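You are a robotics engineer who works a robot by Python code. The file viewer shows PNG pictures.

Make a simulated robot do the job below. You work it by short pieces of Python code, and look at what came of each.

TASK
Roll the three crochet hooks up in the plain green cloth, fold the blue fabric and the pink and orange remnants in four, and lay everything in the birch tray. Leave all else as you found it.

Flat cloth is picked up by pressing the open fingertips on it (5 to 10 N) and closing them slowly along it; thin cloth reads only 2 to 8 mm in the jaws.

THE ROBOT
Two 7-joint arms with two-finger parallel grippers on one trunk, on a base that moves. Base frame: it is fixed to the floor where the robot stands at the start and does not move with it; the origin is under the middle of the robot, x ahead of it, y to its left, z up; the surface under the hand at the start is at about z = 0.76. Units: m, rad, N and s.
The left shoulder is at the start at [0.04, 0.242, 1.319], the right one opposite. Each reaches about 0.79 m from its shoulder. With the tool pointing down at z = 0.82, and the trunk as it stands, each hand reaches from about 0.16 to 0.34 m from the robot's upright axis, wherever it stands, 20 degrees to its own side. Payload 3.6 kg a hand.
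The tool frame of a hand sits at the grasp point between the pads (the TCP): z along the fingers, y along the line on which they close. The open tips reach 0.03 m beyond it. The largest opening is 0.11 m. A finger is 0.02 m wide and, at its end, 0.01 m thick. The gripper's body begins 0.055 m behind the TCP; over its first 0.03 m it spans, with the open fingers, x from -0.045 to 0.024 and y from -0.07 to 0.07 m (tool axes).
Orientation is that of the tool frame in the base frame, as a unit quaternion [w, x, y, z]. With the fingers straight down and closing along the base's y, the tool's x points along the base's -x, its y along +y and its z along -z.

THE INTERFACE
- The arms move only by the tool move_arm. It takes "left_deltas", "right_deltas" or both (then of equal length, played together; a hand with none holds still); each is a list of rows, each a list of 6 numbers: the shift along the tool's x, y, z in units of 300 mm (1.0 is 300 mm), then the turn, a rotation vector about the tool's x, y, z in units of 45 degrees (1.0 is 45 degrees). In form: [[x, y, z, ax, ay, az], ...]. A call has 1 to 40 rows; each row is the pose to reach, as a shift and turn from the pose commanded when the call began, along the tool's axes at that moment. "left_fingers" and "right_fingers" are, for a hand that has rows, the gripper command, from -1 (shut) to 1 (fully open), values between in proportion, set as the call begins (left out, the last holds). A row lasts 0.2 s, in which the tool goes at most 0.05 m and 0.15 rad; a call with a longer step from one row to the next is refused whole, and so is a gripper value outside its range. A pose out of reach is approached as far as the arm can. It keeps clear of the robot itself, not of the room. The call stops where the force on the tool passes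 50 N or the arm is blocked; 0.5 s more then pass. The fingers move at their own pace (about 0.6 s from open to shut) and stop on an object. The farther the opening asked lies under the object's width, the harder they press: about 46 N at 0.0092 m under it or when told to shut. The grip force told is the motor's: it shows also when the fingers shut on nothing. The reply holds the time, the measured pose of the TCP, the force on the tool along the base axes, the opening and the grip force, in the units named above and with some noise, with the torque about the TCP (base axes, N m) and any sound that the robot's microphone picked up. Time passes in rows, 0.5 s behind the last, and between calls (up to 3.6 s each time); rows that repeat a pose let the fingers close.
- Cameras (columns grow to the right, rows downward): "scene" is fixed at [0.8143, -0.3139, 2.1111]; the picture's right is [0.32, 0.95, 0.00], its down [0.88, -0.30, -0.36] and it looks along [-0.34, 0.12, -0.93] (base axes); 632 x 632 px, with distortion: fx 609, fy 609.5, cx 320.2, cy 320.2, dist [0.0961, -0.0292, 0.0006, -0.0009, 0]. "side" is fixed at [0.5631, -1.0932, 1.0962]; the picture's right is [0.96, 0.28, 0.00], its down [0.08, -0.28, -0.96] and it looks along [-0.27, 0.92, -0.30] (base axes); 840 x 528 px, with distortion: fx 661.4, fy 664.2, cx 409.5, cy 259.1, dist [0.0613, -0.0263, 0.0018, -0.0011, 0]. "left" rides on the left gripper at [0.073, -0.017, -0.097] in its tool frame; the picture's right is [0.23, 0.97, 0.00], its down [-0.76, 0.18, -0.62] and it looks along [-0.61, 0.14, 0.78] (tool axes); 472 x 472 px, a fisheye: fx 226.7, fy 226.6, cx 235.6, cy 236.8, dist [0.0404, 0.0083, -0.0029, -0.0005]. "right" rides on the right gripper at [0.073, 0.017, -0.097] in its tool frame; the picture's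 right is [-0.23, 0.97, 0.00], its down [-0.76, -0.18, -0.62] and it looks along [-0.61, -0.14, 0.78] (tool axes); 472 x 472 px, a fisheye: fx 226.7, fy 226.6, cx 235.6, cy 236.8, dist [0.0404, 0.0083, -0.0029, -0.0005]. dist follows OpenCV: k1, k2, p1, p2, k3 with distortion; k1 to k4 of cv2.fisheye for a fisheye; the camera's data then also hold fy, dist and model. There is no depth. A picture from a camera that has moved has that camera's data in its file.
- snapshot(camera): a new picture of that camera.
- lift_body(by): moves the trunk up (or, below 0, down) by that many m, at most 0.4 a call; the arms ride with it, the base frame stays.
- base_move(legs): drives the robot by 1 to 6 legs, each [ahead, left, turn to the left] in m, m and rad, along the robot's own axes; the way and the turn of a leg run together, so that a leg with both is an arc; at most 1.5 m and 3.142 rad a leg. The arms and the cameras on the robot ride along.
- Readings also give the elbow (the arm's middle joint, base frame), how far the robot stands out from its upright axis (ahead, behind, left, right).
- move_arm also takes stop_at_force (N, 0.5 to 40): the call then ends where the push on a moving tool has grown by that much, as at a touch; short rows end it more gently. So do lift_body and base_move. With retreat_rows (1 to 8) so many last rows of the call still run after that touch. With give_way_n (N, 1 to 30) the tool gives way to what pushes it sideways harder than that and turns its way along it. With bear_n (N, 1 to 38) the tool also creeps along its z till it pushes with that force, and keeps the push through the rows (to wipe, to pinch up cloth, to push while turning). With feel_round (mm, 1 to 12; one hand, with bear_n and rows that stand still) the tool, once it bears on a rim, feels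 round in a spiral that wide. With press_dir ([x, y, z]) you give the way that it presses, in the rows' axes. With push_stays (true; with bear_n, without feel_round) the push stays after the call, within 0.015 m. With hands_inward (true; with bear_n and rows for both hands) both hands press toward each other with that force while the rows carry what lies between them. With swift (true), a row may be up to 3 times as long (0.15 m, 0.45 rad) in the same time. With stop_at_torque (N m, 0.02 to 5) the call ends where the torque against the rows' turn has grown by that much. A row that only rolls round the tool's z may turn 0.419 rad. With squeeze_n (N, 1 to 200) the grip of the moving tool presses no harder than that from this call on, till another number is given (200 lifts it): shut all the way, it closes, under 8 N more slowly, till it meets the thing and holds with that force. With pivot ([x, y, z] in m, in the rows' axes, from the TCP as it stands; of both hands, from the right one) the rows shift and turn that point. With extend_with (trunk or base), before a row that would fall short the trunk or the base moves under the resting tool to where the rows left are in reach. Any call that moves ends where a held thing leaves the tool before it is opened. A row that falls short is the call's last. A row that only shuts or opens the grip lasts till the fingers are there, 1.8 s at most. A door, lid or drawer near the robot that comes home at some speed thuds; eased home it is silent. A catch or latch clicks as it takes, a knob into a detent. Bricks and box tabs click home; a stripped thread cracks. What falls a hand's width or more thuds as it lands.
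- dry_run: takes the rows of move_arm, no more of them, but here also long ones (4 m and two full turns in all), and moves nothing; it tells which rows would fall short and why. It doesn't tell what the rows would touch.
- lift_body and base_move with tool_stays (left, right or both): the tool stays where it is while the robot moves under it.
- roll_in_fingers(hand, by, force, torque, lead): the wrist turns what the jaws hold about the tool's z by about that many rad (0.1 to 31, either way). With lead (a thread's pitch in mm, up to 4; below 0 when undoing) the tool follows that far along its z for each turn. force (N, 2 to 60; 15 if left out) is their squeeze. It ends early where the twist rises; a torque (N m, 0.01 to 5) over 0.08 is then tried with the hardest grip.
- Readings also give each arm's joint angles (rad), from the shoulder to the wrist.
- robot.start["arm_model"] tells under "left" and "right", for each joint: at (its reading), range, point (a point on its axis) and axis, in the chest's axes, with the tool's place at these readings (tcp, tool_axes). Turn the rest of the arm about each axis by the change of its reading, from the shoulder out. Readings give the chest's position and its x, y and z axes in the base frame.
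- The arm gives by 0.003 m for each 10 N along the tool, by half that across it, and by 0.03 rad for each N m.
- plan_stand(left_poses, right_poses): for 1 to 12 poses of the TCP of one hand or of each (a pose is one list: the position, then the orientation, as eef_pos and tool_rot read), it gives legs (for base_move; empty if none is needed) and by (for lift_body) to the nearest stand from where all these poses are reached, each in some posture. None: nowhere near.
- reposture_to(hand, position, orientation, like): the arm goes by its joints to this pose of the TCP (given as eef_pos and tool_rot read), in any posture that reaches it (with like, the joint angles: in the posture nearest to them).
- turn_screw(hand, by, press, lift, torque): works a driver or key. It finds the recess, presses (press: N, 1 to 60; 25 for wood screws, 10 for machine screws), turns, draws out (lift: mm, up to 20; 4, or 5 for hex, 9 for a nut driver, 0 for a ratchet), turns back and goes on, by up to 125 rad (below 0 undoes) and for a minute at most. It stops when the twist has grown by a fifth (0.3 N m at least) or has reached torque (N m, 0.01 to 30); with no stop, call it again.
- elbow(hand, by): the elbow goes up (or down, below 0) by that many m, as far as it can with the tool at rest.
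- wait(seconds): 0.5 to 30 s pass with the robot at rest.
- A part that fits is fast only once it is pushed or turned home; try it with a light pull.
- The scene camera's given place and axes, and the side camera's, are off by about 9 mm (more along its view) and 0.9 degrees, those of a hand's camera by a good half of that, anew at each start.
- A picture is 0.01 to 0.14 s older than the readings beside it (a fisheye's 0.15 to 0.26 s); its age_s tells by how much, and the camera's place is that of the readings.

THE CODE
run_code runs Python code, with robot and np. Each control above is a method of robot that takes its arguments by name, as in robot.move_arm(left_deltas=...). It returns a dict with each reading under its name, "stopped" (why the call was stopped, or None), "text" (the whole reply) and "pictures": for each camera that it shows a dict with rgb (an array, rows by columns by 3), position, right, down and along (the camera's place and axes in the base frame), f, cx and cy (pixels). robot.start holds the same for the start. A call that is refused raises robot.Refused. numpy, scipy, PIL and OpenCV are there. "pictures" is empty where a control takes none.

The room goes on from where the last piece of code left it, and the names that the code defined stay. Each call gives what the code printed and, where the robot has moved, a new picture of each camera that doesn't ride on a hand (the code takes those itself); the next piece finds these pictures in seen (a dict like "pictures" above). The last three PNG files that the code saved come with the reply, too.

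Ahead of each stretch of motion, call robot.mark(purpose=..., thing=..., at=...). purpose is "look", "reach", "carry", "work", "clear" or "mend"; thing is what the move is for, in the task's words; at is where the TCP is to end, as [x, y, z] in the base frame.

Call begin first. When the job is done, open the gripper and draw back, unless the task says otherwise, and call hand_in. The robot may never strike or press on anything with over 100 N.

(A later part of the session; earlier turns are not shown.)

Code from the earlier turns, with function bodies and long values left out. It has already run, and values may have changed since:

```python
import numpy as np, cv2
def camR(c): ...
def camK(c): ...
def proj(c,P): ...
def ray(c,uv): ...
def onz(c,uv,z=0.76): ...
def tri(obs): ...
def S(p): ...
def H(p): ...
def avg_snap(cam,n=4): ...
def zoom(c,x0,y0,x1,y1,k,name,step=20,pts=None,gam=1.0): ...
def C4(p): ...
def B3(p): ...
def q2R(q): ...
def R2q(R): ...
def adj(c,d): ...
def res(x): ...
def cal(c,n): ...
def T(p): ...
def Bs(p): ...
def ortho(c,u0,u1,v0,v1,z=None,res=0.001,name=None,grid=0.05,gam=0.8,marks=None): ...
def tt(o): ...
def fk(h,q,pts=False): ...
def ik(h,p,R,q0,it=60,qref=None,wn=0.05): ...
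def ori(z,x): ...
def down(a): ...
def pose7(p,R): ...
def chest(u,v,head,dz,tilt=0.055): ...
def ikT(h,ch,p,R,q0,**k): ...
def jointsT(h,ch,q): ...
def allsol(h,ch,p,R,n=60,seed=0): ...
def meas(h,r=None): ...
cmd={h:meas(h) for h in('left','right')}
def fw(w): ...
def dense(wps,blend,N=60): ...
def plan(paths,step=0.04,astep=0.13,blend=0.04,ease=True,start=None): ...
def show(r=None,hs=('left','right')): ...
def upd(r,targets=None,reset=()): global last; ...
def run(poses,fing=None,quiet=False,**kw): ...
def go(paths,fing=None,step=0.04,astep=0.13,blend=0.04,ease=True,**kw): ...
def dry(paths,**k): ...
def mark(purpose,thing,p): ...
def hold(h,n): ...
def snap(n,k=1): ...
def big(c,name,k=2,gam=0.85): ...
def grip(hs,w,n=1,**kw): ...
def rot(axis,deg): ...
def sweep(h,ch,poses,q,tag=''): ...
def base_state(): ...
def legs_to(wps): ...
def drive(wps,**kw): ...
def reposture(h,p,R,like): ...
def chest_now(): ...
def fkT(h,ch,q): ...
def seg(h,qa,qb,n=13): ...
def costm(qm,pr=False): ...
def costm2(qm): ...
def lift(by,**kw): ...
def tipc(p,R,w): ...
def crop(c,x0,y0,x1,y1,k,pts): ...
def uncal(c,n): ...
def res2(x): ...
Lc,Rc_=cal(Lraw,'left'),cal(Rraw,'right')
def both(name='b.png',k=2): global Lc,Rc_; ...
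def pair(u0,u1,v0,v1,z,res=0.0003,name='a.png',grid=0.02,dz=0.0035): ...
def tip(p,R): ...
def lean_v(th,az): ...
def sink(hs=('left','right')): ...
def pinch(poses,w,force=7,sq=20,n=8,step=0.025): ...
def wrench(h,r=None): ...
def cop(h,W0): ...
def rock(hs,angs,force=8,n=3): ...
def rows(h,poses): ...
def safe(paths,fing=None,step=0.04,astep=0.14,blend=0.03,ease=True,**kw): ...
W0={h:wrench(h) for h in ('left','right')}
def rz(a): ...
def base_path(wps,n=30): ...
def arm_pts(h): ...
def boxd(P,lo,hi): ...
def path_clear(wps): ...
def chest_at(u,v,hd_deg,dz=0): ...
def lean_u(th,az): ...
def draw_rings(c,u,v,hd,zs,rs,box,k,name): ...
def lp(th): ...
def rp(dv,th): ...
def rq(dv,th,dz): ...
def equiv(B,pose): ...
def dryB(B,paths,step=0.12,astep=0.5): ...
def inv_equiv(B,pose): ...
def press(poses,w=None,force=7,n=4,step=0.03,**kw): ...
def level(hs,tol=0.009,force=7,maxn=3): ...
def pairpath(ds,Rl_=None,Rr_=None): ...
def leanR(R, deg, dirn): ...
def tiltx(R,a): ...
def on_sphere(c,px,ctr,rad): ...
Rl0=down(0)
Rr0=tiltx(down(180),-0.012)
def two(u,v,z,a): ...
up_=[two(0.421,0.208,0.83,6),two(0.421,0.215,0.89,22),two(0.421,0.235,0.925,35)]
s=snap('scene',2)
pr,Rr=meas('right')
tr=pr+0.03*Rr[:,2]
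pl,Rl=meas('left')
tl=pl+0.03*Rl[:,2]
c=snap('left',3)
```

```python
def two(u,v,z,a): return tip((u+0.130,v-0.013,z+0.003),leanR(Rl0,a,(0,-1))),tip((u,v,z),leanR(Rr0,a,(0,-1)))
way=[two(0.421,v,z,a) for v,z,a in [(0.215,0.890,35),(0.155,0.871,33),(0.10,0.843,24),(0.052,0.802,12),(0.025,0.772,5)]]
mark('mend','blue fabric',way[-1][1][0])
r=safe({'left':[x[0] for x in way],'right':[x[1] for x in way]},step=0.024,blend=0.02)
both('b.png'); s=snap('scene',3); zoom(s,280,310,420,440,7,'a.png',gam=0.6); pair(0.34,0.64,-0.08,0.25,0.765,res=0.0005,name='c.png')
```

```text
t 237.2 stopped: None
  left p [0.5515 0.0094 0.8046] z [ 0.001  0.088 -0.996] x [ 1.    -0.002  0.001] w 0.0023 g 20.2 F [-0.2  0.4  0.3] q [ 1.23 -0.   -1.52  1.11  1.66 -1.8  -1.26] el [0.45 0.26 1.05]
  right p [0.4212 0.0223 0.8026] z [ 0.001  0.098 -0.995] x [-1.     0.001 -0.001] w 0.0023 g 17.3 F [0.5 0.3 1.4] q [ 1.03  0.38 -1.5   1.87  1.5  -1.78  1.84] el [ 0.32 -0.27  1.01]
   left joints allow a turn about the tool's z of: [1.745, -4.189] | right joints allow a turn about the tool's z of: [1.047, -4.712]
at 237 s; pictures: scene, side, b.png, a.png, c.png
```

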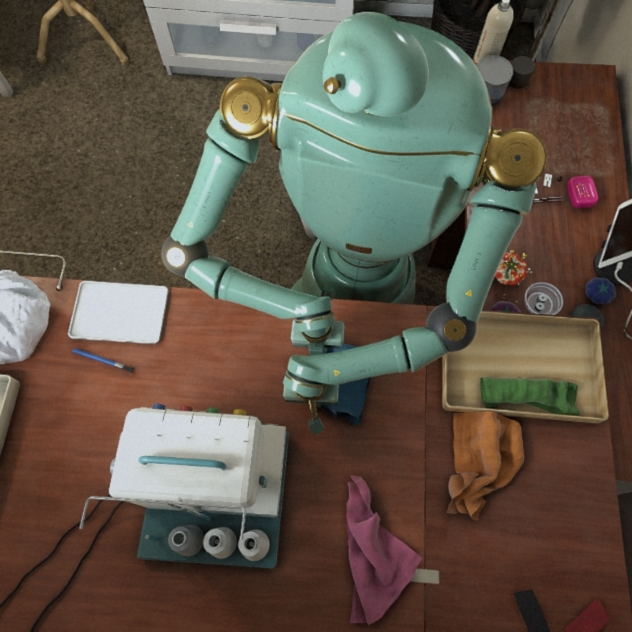

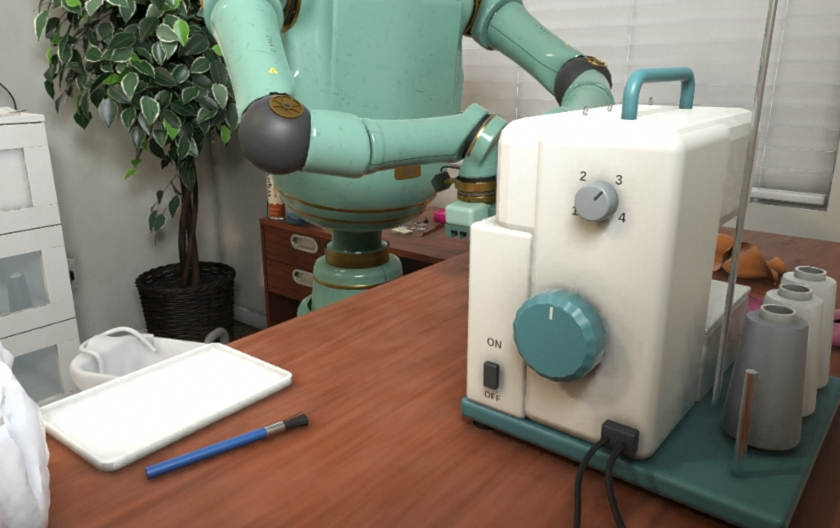

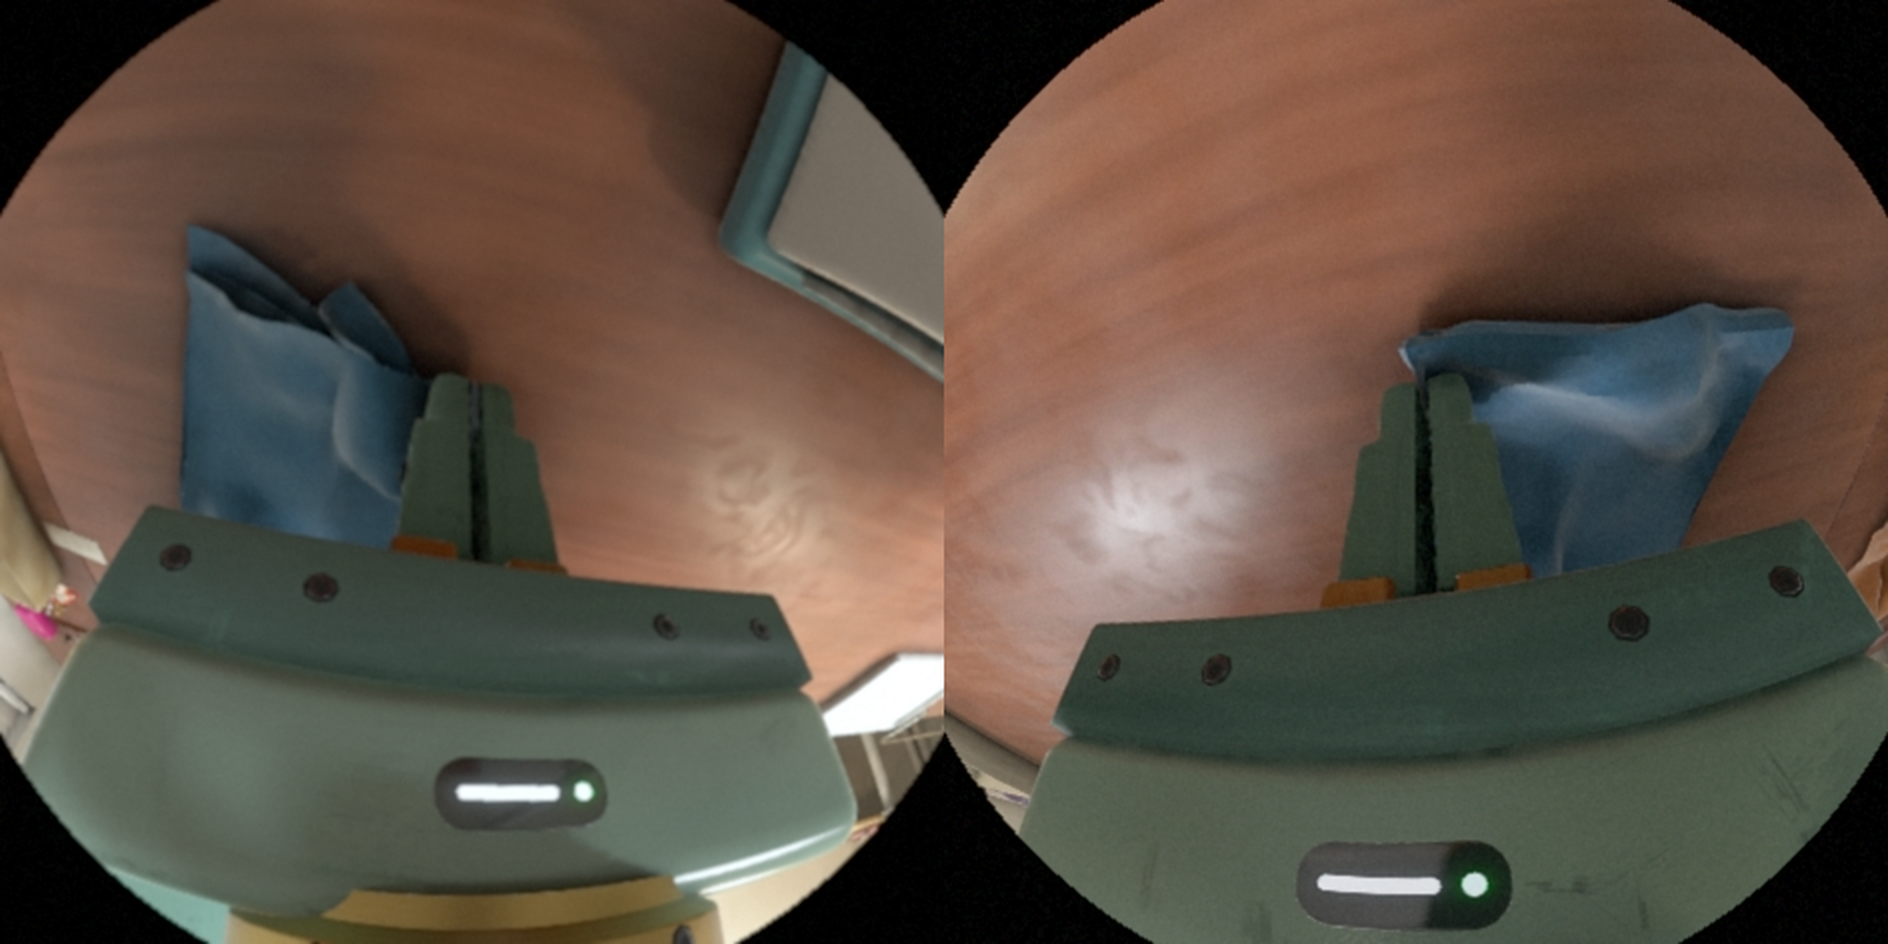

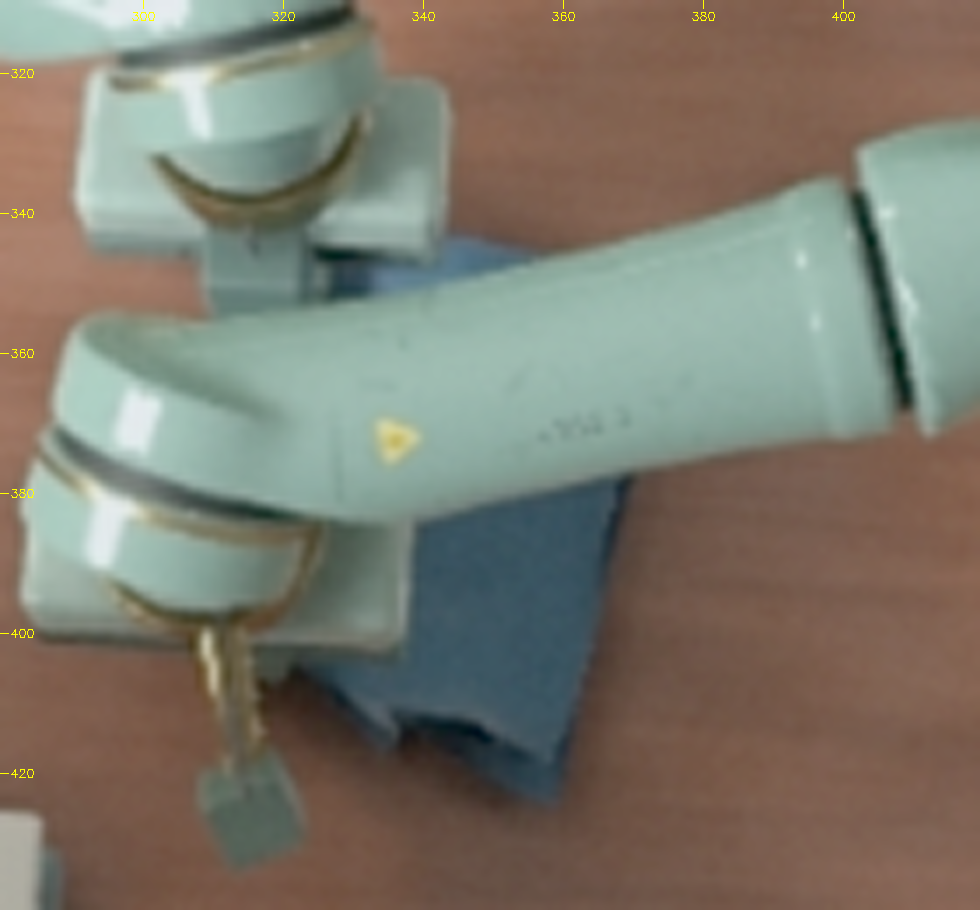

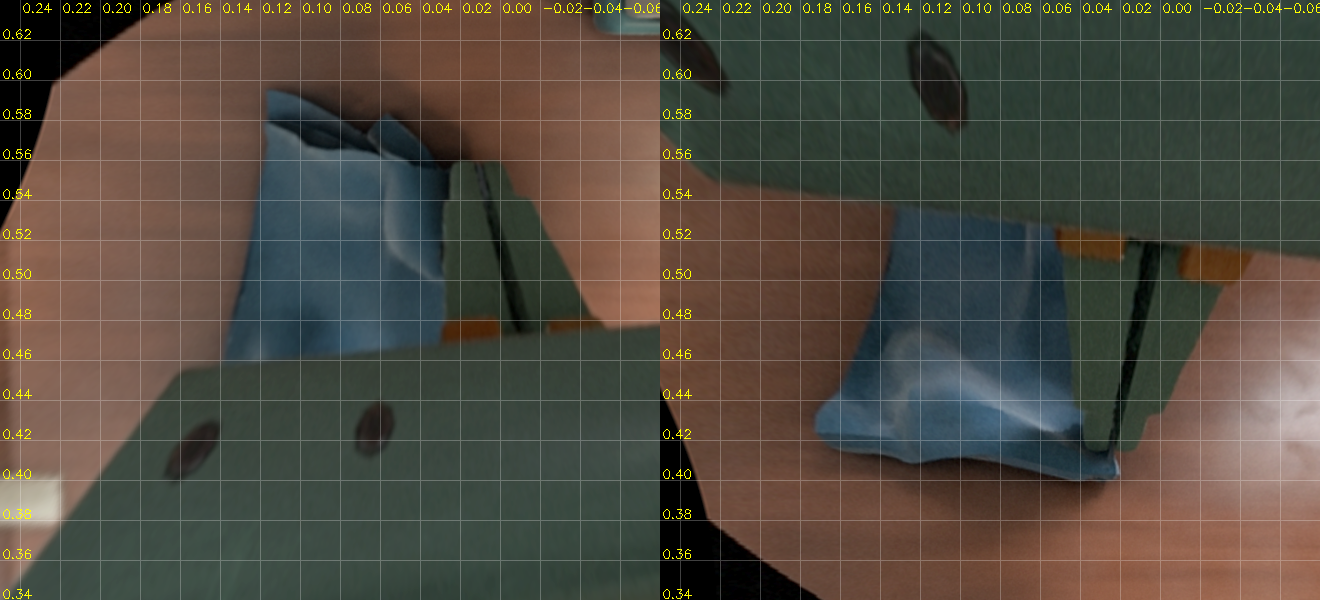

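```python
pl,Rl=cmd['left']; pr,Rr=cmd['right']
mark('clear','blue fabric',(0.42,0.03,0.87))
P=plan({'left':[(pl+[-0.002,-0.012,0.010],Rl),(pl+[-0.005,-0.016,0.055],down(0)),((0.535,0.09,0.88),down(35)),((0.42,0.155,0.87),down(90))],
        'right':[(pr+[0,-0.008,0.010],Rr),(pr+[-0.004,-0.012,0.055],down(185)),((0.412,0.015,0.875),down(235)),((0.412,0.035,0.87),down(270))]},0.035,0.14,0.015)
P={h:[cmd[h]]+v for h,v in P.items()}
t=robot.dry_run(**{h+'_deltas':rows(h,v) for h,v in P.items()})['text']; print(len(P['left']),t[:600])
if 'every row' in t:
    run(P,{'left':0.03,'right':0.03})
    both('b.png'); s=snap('scene',3); zoom(s,280,310,420,440,7,'a.png',gam=0.6); pair(0.34,0.64,-0.08,0.25,0.77,res=0.0005,name='c.png')
```

```text
17 every row is in reach
t 241.6 stopped: None
  left p [0.4197 0.1552 0.8703] z [-0.004 -0.002 -1.   ] x [-0.002  1.    -0.002] w 0.0304 g 0.0 F [-0.2 -0.1  0.1] q [ 1.35  0.59 -1.7   2.2   1.7  -1.79  0.82] el [0.47 0.44 1.1 ]
  right p [0.4117 0.035  0.8699] z [ 0.001  0.002 -1.   ] x [-0.004 -1.    -0.002] w 0.0301 g 0.0 F [0.1 0.3 0.7] q [ 1.14  0.3  -1.46  1.98  1.77 -2.12  0.6 ] el [ 0.35 -0.25  1.03]
   left joints allow a turn about the tool's z of: [3.84, -2.094] | right joints allow a turn about the tool's z of: [2.443, -3.84]
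at 242 s; pictures: scene, side, b.png, a.png, c.png
```

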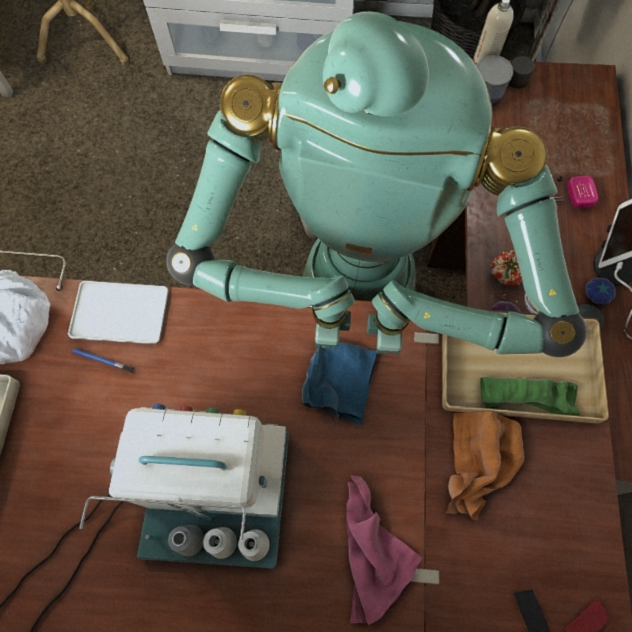

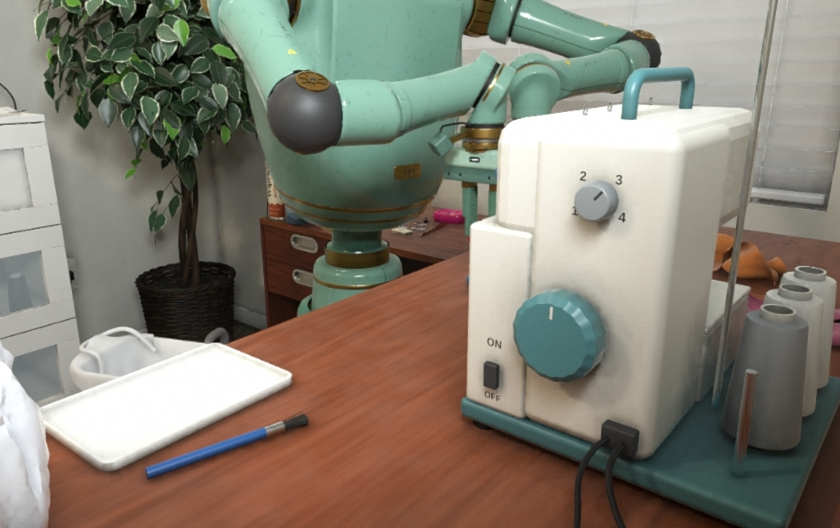

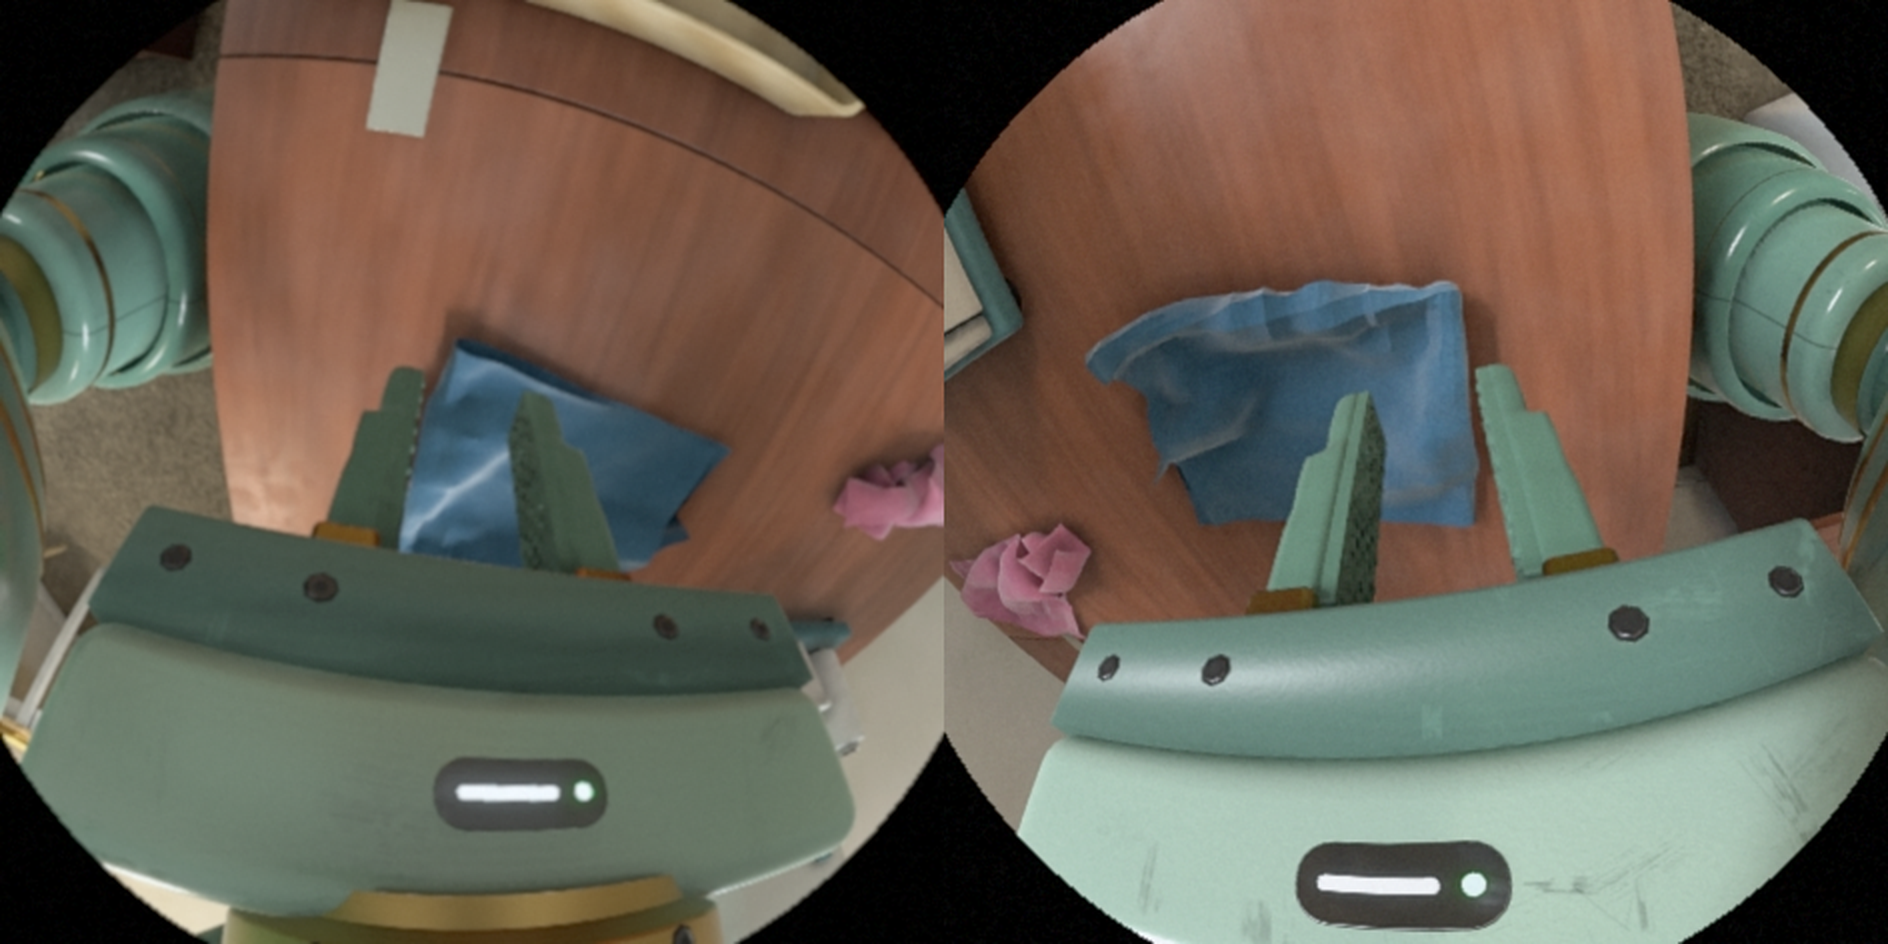

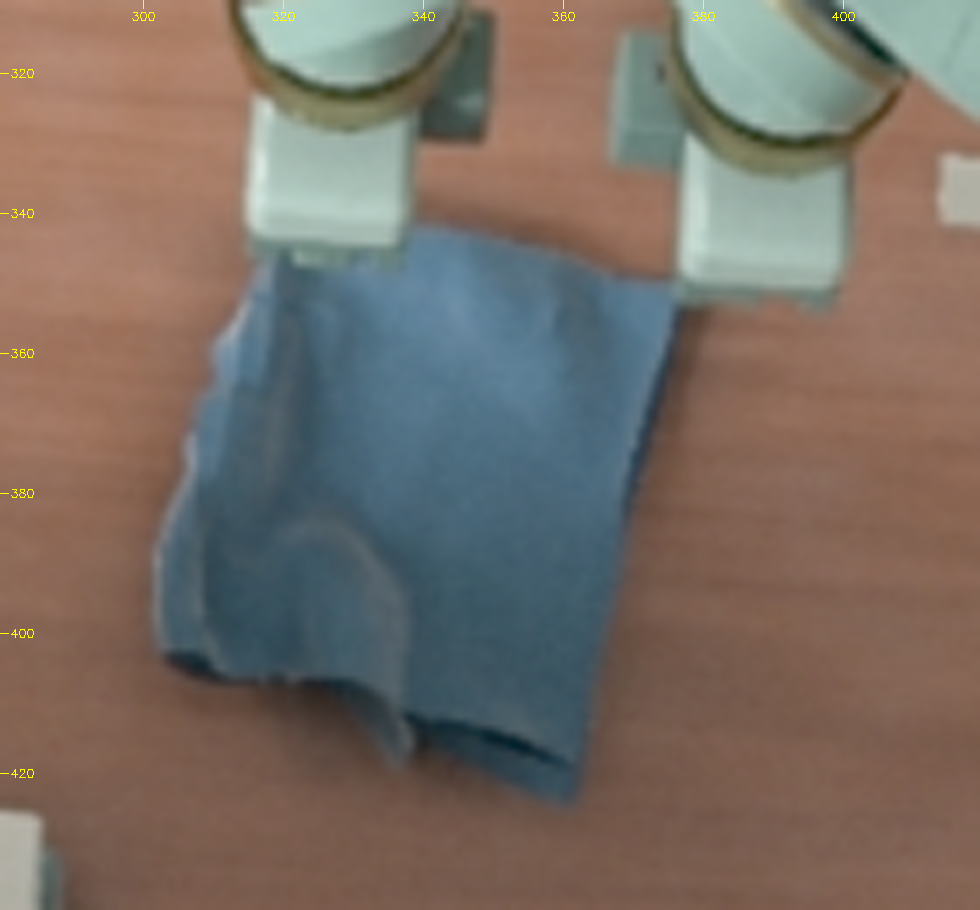

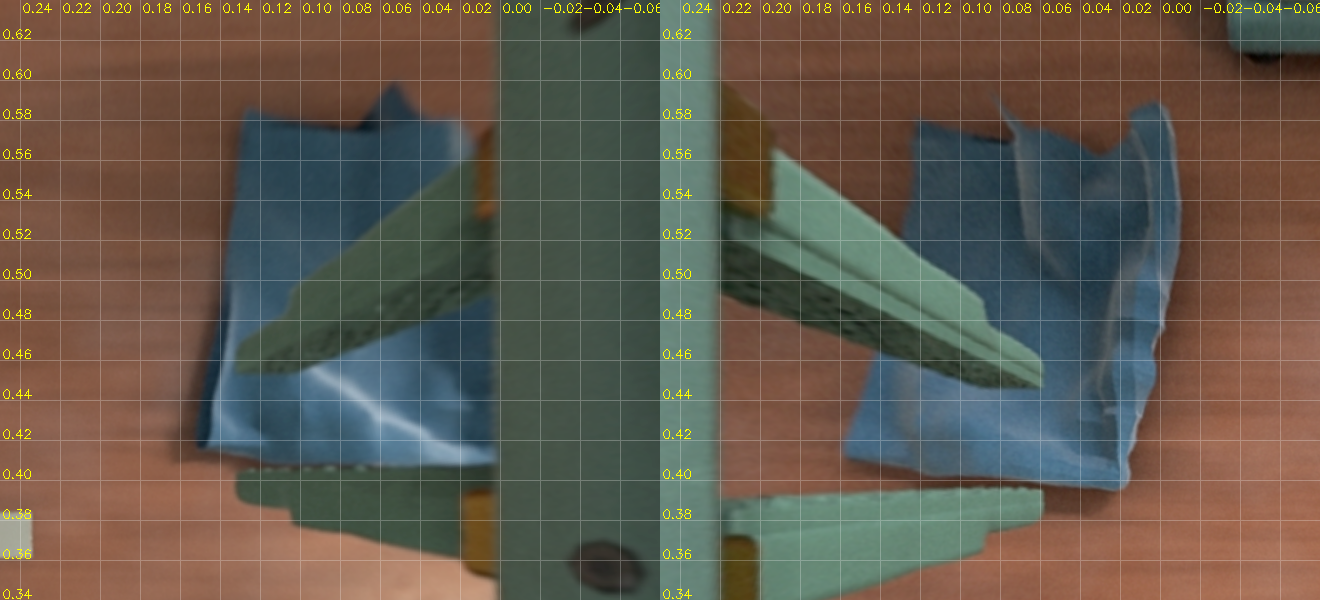

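```python
c=snap('left',4); zoom(c,180,140,380,300,5,'a.png',gam=0.55)
c=snap('right',4); zoom(c,50,120,290,290,4,'b.png',gam=0.6)
s=snap('scene',6); zoom(s,290,330,390,430,9,'c.png',gam=0.5)
```

```text
at 242 s; pictures: a.png, b.png, c.png
```

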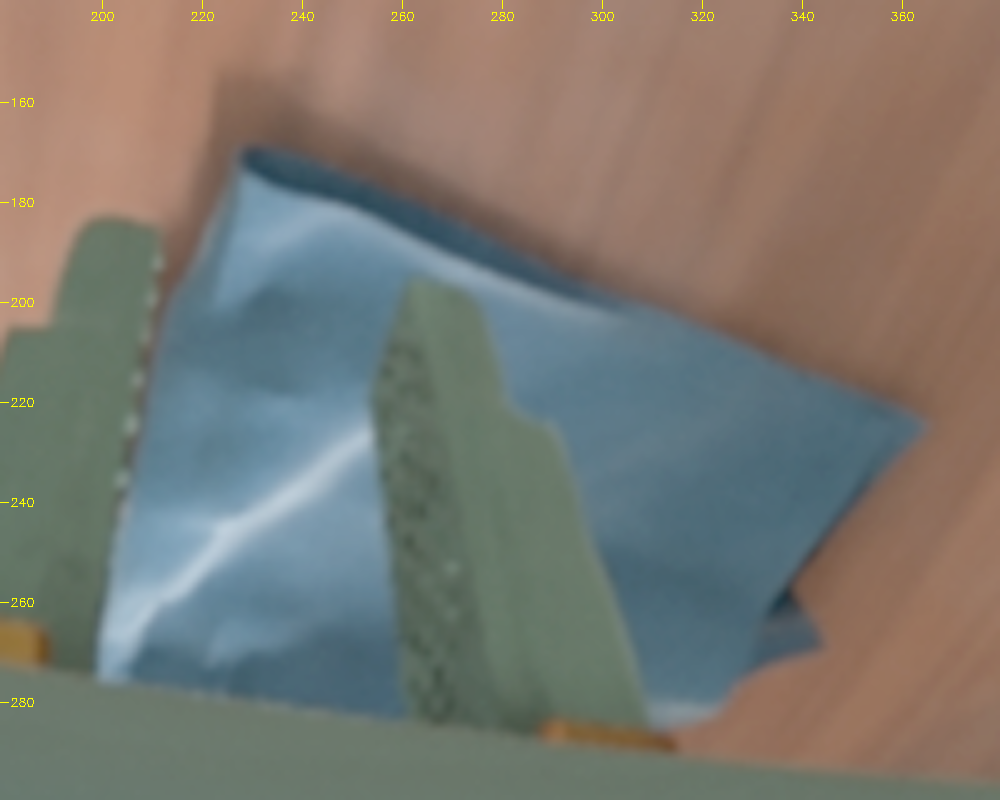

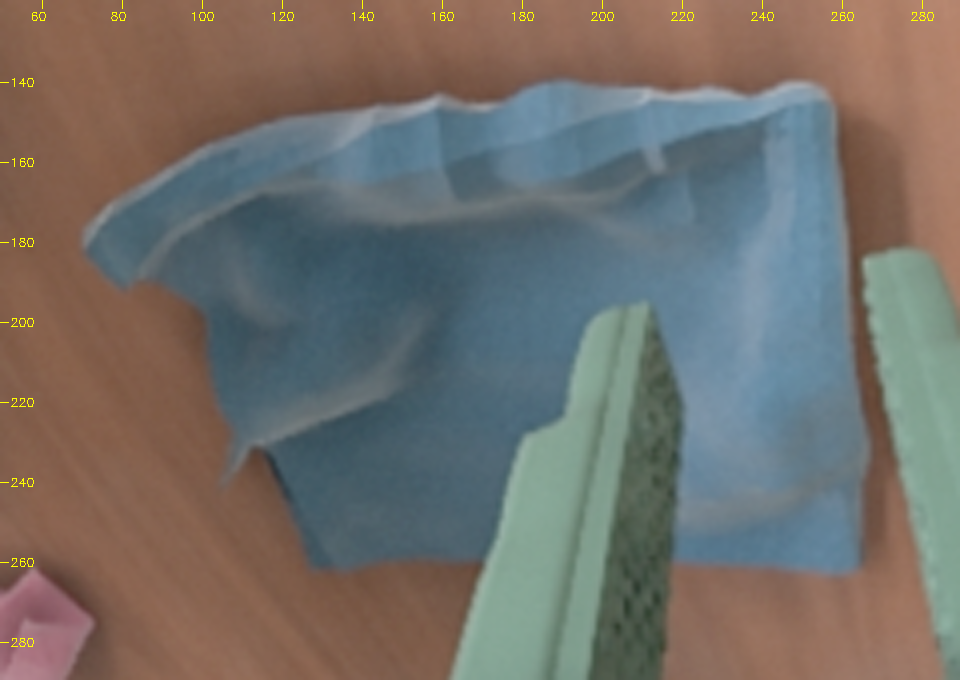

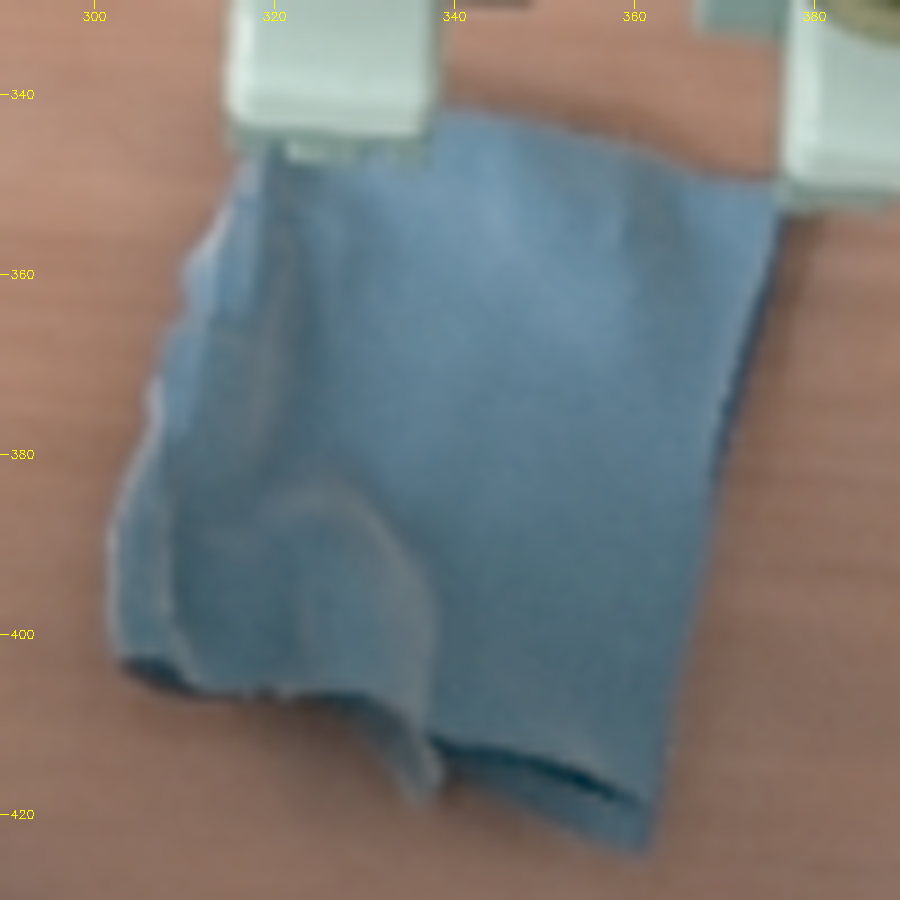

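```python
mark('look','blue fabric',(0.42,0.20,0.802))
r=safe({'left':[((0.42,0.20,0.802),leanR(down(90),10,(0,1)))]},{'left':0.062},step=0.03,squeeze_n=200)
c=snap('left',4); Lc=c; zoom(c,120,120,460,320,3,'a.png',gam=0.55)
ortho(c,0.36,0.64,-0.02,0.22,z=0.765,res=0.0004,grid=0.02,name='b.png',gam=0.6); None
```

```text
t 242.7 stopped: None
  left p [0.42   0.1998 0.8024] z [ 0.001 -0.171 -0.985] x [-0.     0.985 -0.171] w 0.0623 g 0.1 F [-0.3  0.2  0.9] q [ 1.09  0.83 -1.65  2.19  1.32 -1.45  0.46] el [0.41 0.51 1.06]
   left joints allow a turn about the tool's z of: [3.491, -2.618]
at 243 s; pictures: scene, side, a.png, b.png
```

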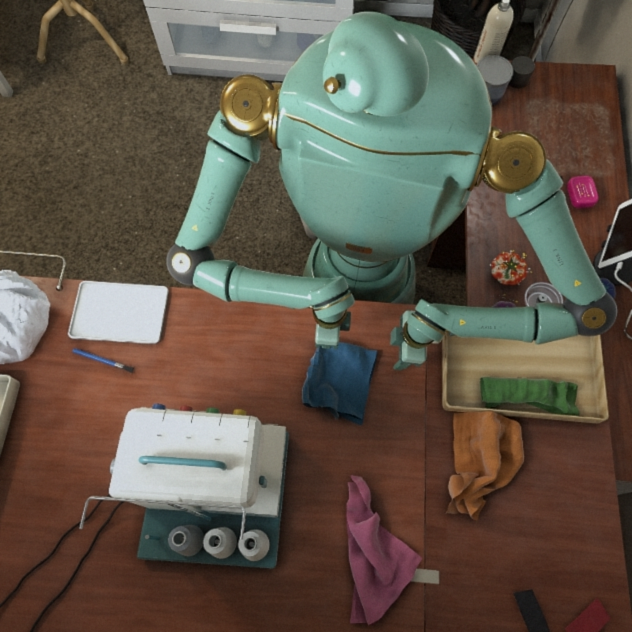

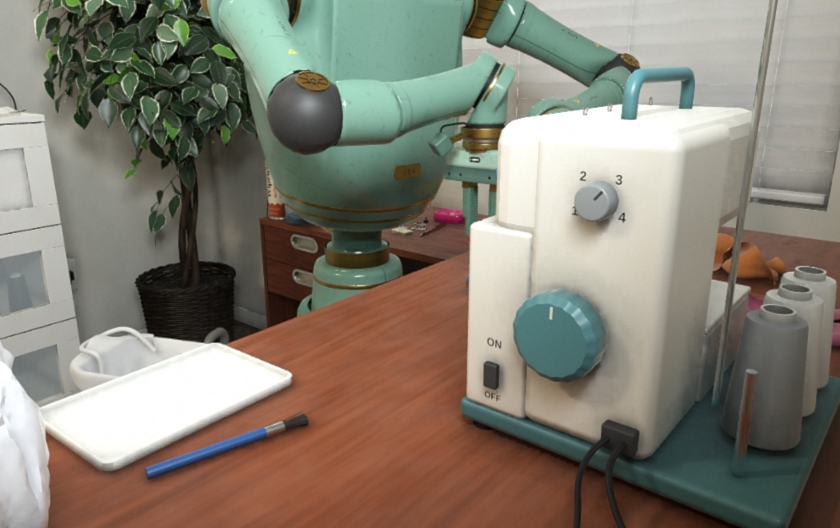

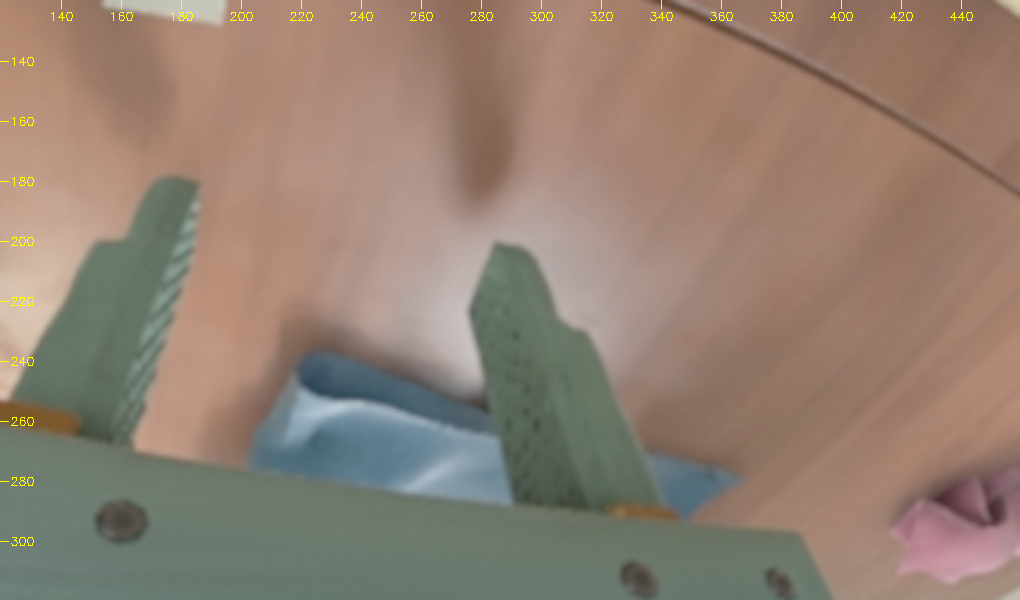

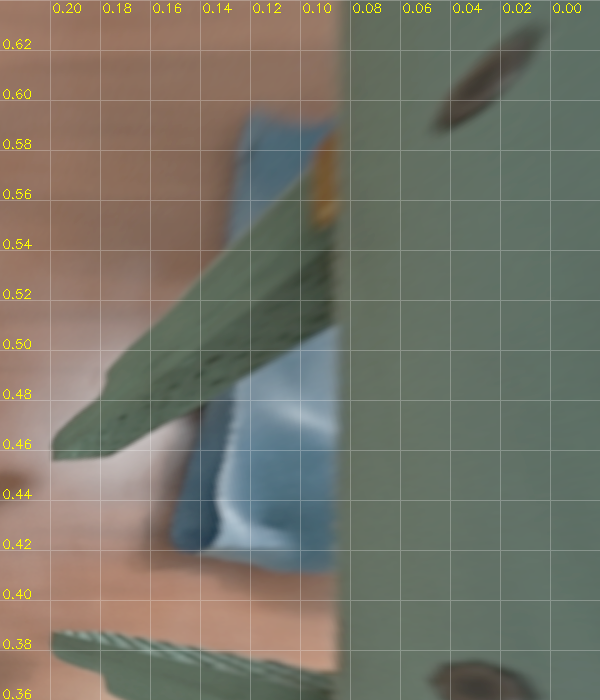

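```python
Rg=leanR(down(270),2.5,(-1,0))
mark('mend','blue fabric',(0.407,0.048,0.793))
r=safe({'right':[((0.407,0.046,0.83),Rg),((0.407,0.048,0.799),Rg)]},{'right':0.052},step=0.025,quiet=True)
W0['right']=wrench('right')
run({'right':hold('right',3)},bear_n=3,push_stays=True); print(cop('right',W0['right']))
both('b.png')
```

```text
t 245.1 stopped: None
  right p [0.4067 0.0478 0.7966] z [ 0.046  0.001 -0.999] x [ 0.    -1.    -0.001] w 0.0522 g 0.0 F [0.2 0.5 0.4] q [ 0.97  0.26 -1.51  1.85  1.46 -1.98  0.45] el [ 0.32 -0.23  0.99]
   right joints allow a turn about the tool's z of: [2.618, -3.491]
(array([-10.2701,  -1.2411]), array([-0.1307, -0.0539,  0.0026]))
at 245 s; pictures: scene, side, b.png
```

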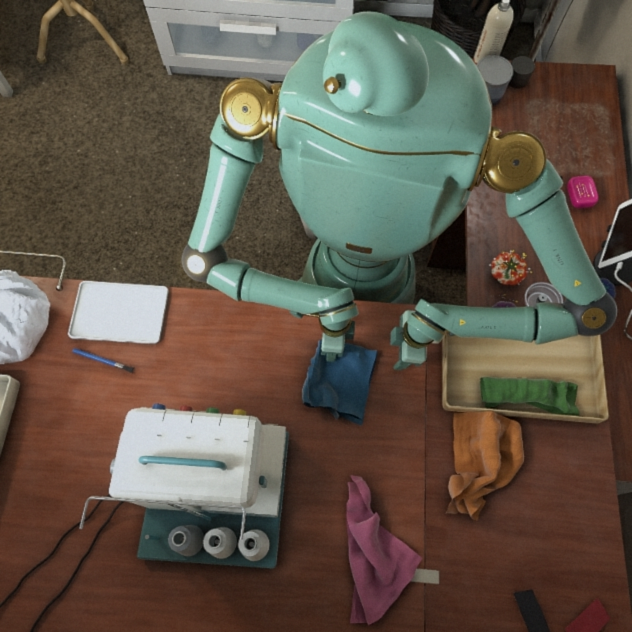

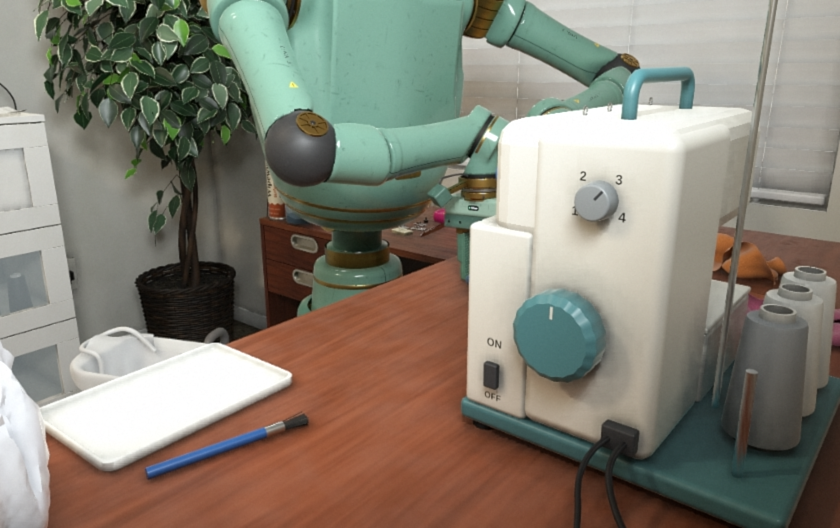

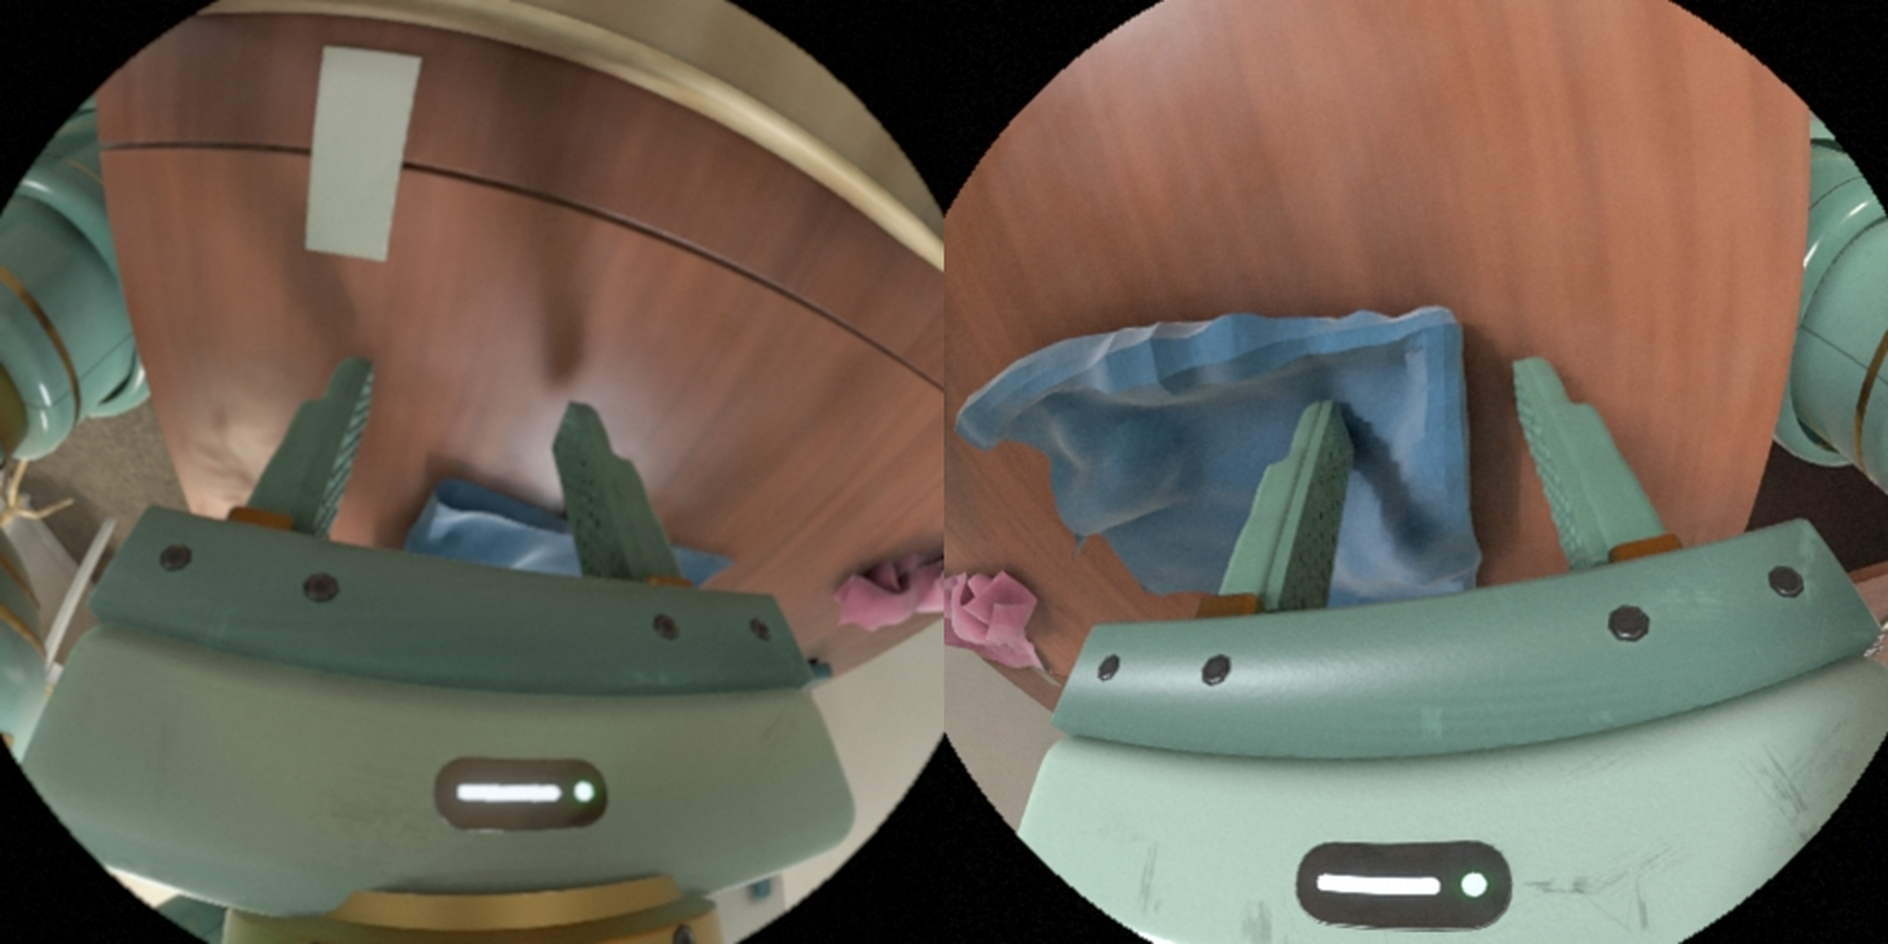

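```python
p,R=cmd['right']
ps=[(np.array([p[0]+0.0235*min(1,max(0,(k-1)/11)),p[1],0.7945 if k==1 else 0.793]),Rg) for k in range(1,14)]
mark('mend','blue fabric',ps[-1][0])
run({'right':ps},{'right':0.0},squeeze_n=20)
both('b.png')
```

```text
t 248.3 stopped: None
  right p [0.4308 0.0483 0.7928] z [ 0.042  0.001 -0.999] x [ 0.    -1.    -0.001] w 0.0023 g 19.1 F [-0.3 -0.2  1.8] q [ 0.98  0.24 -1.48  1.76  1.45 -1.94  0.36] el [ 0.32 -0.22  0.99]
   right joints allow a turn about the tool's z of: [2.618, -3.316]
at 248 s; pictures: scene, side, b.png
```

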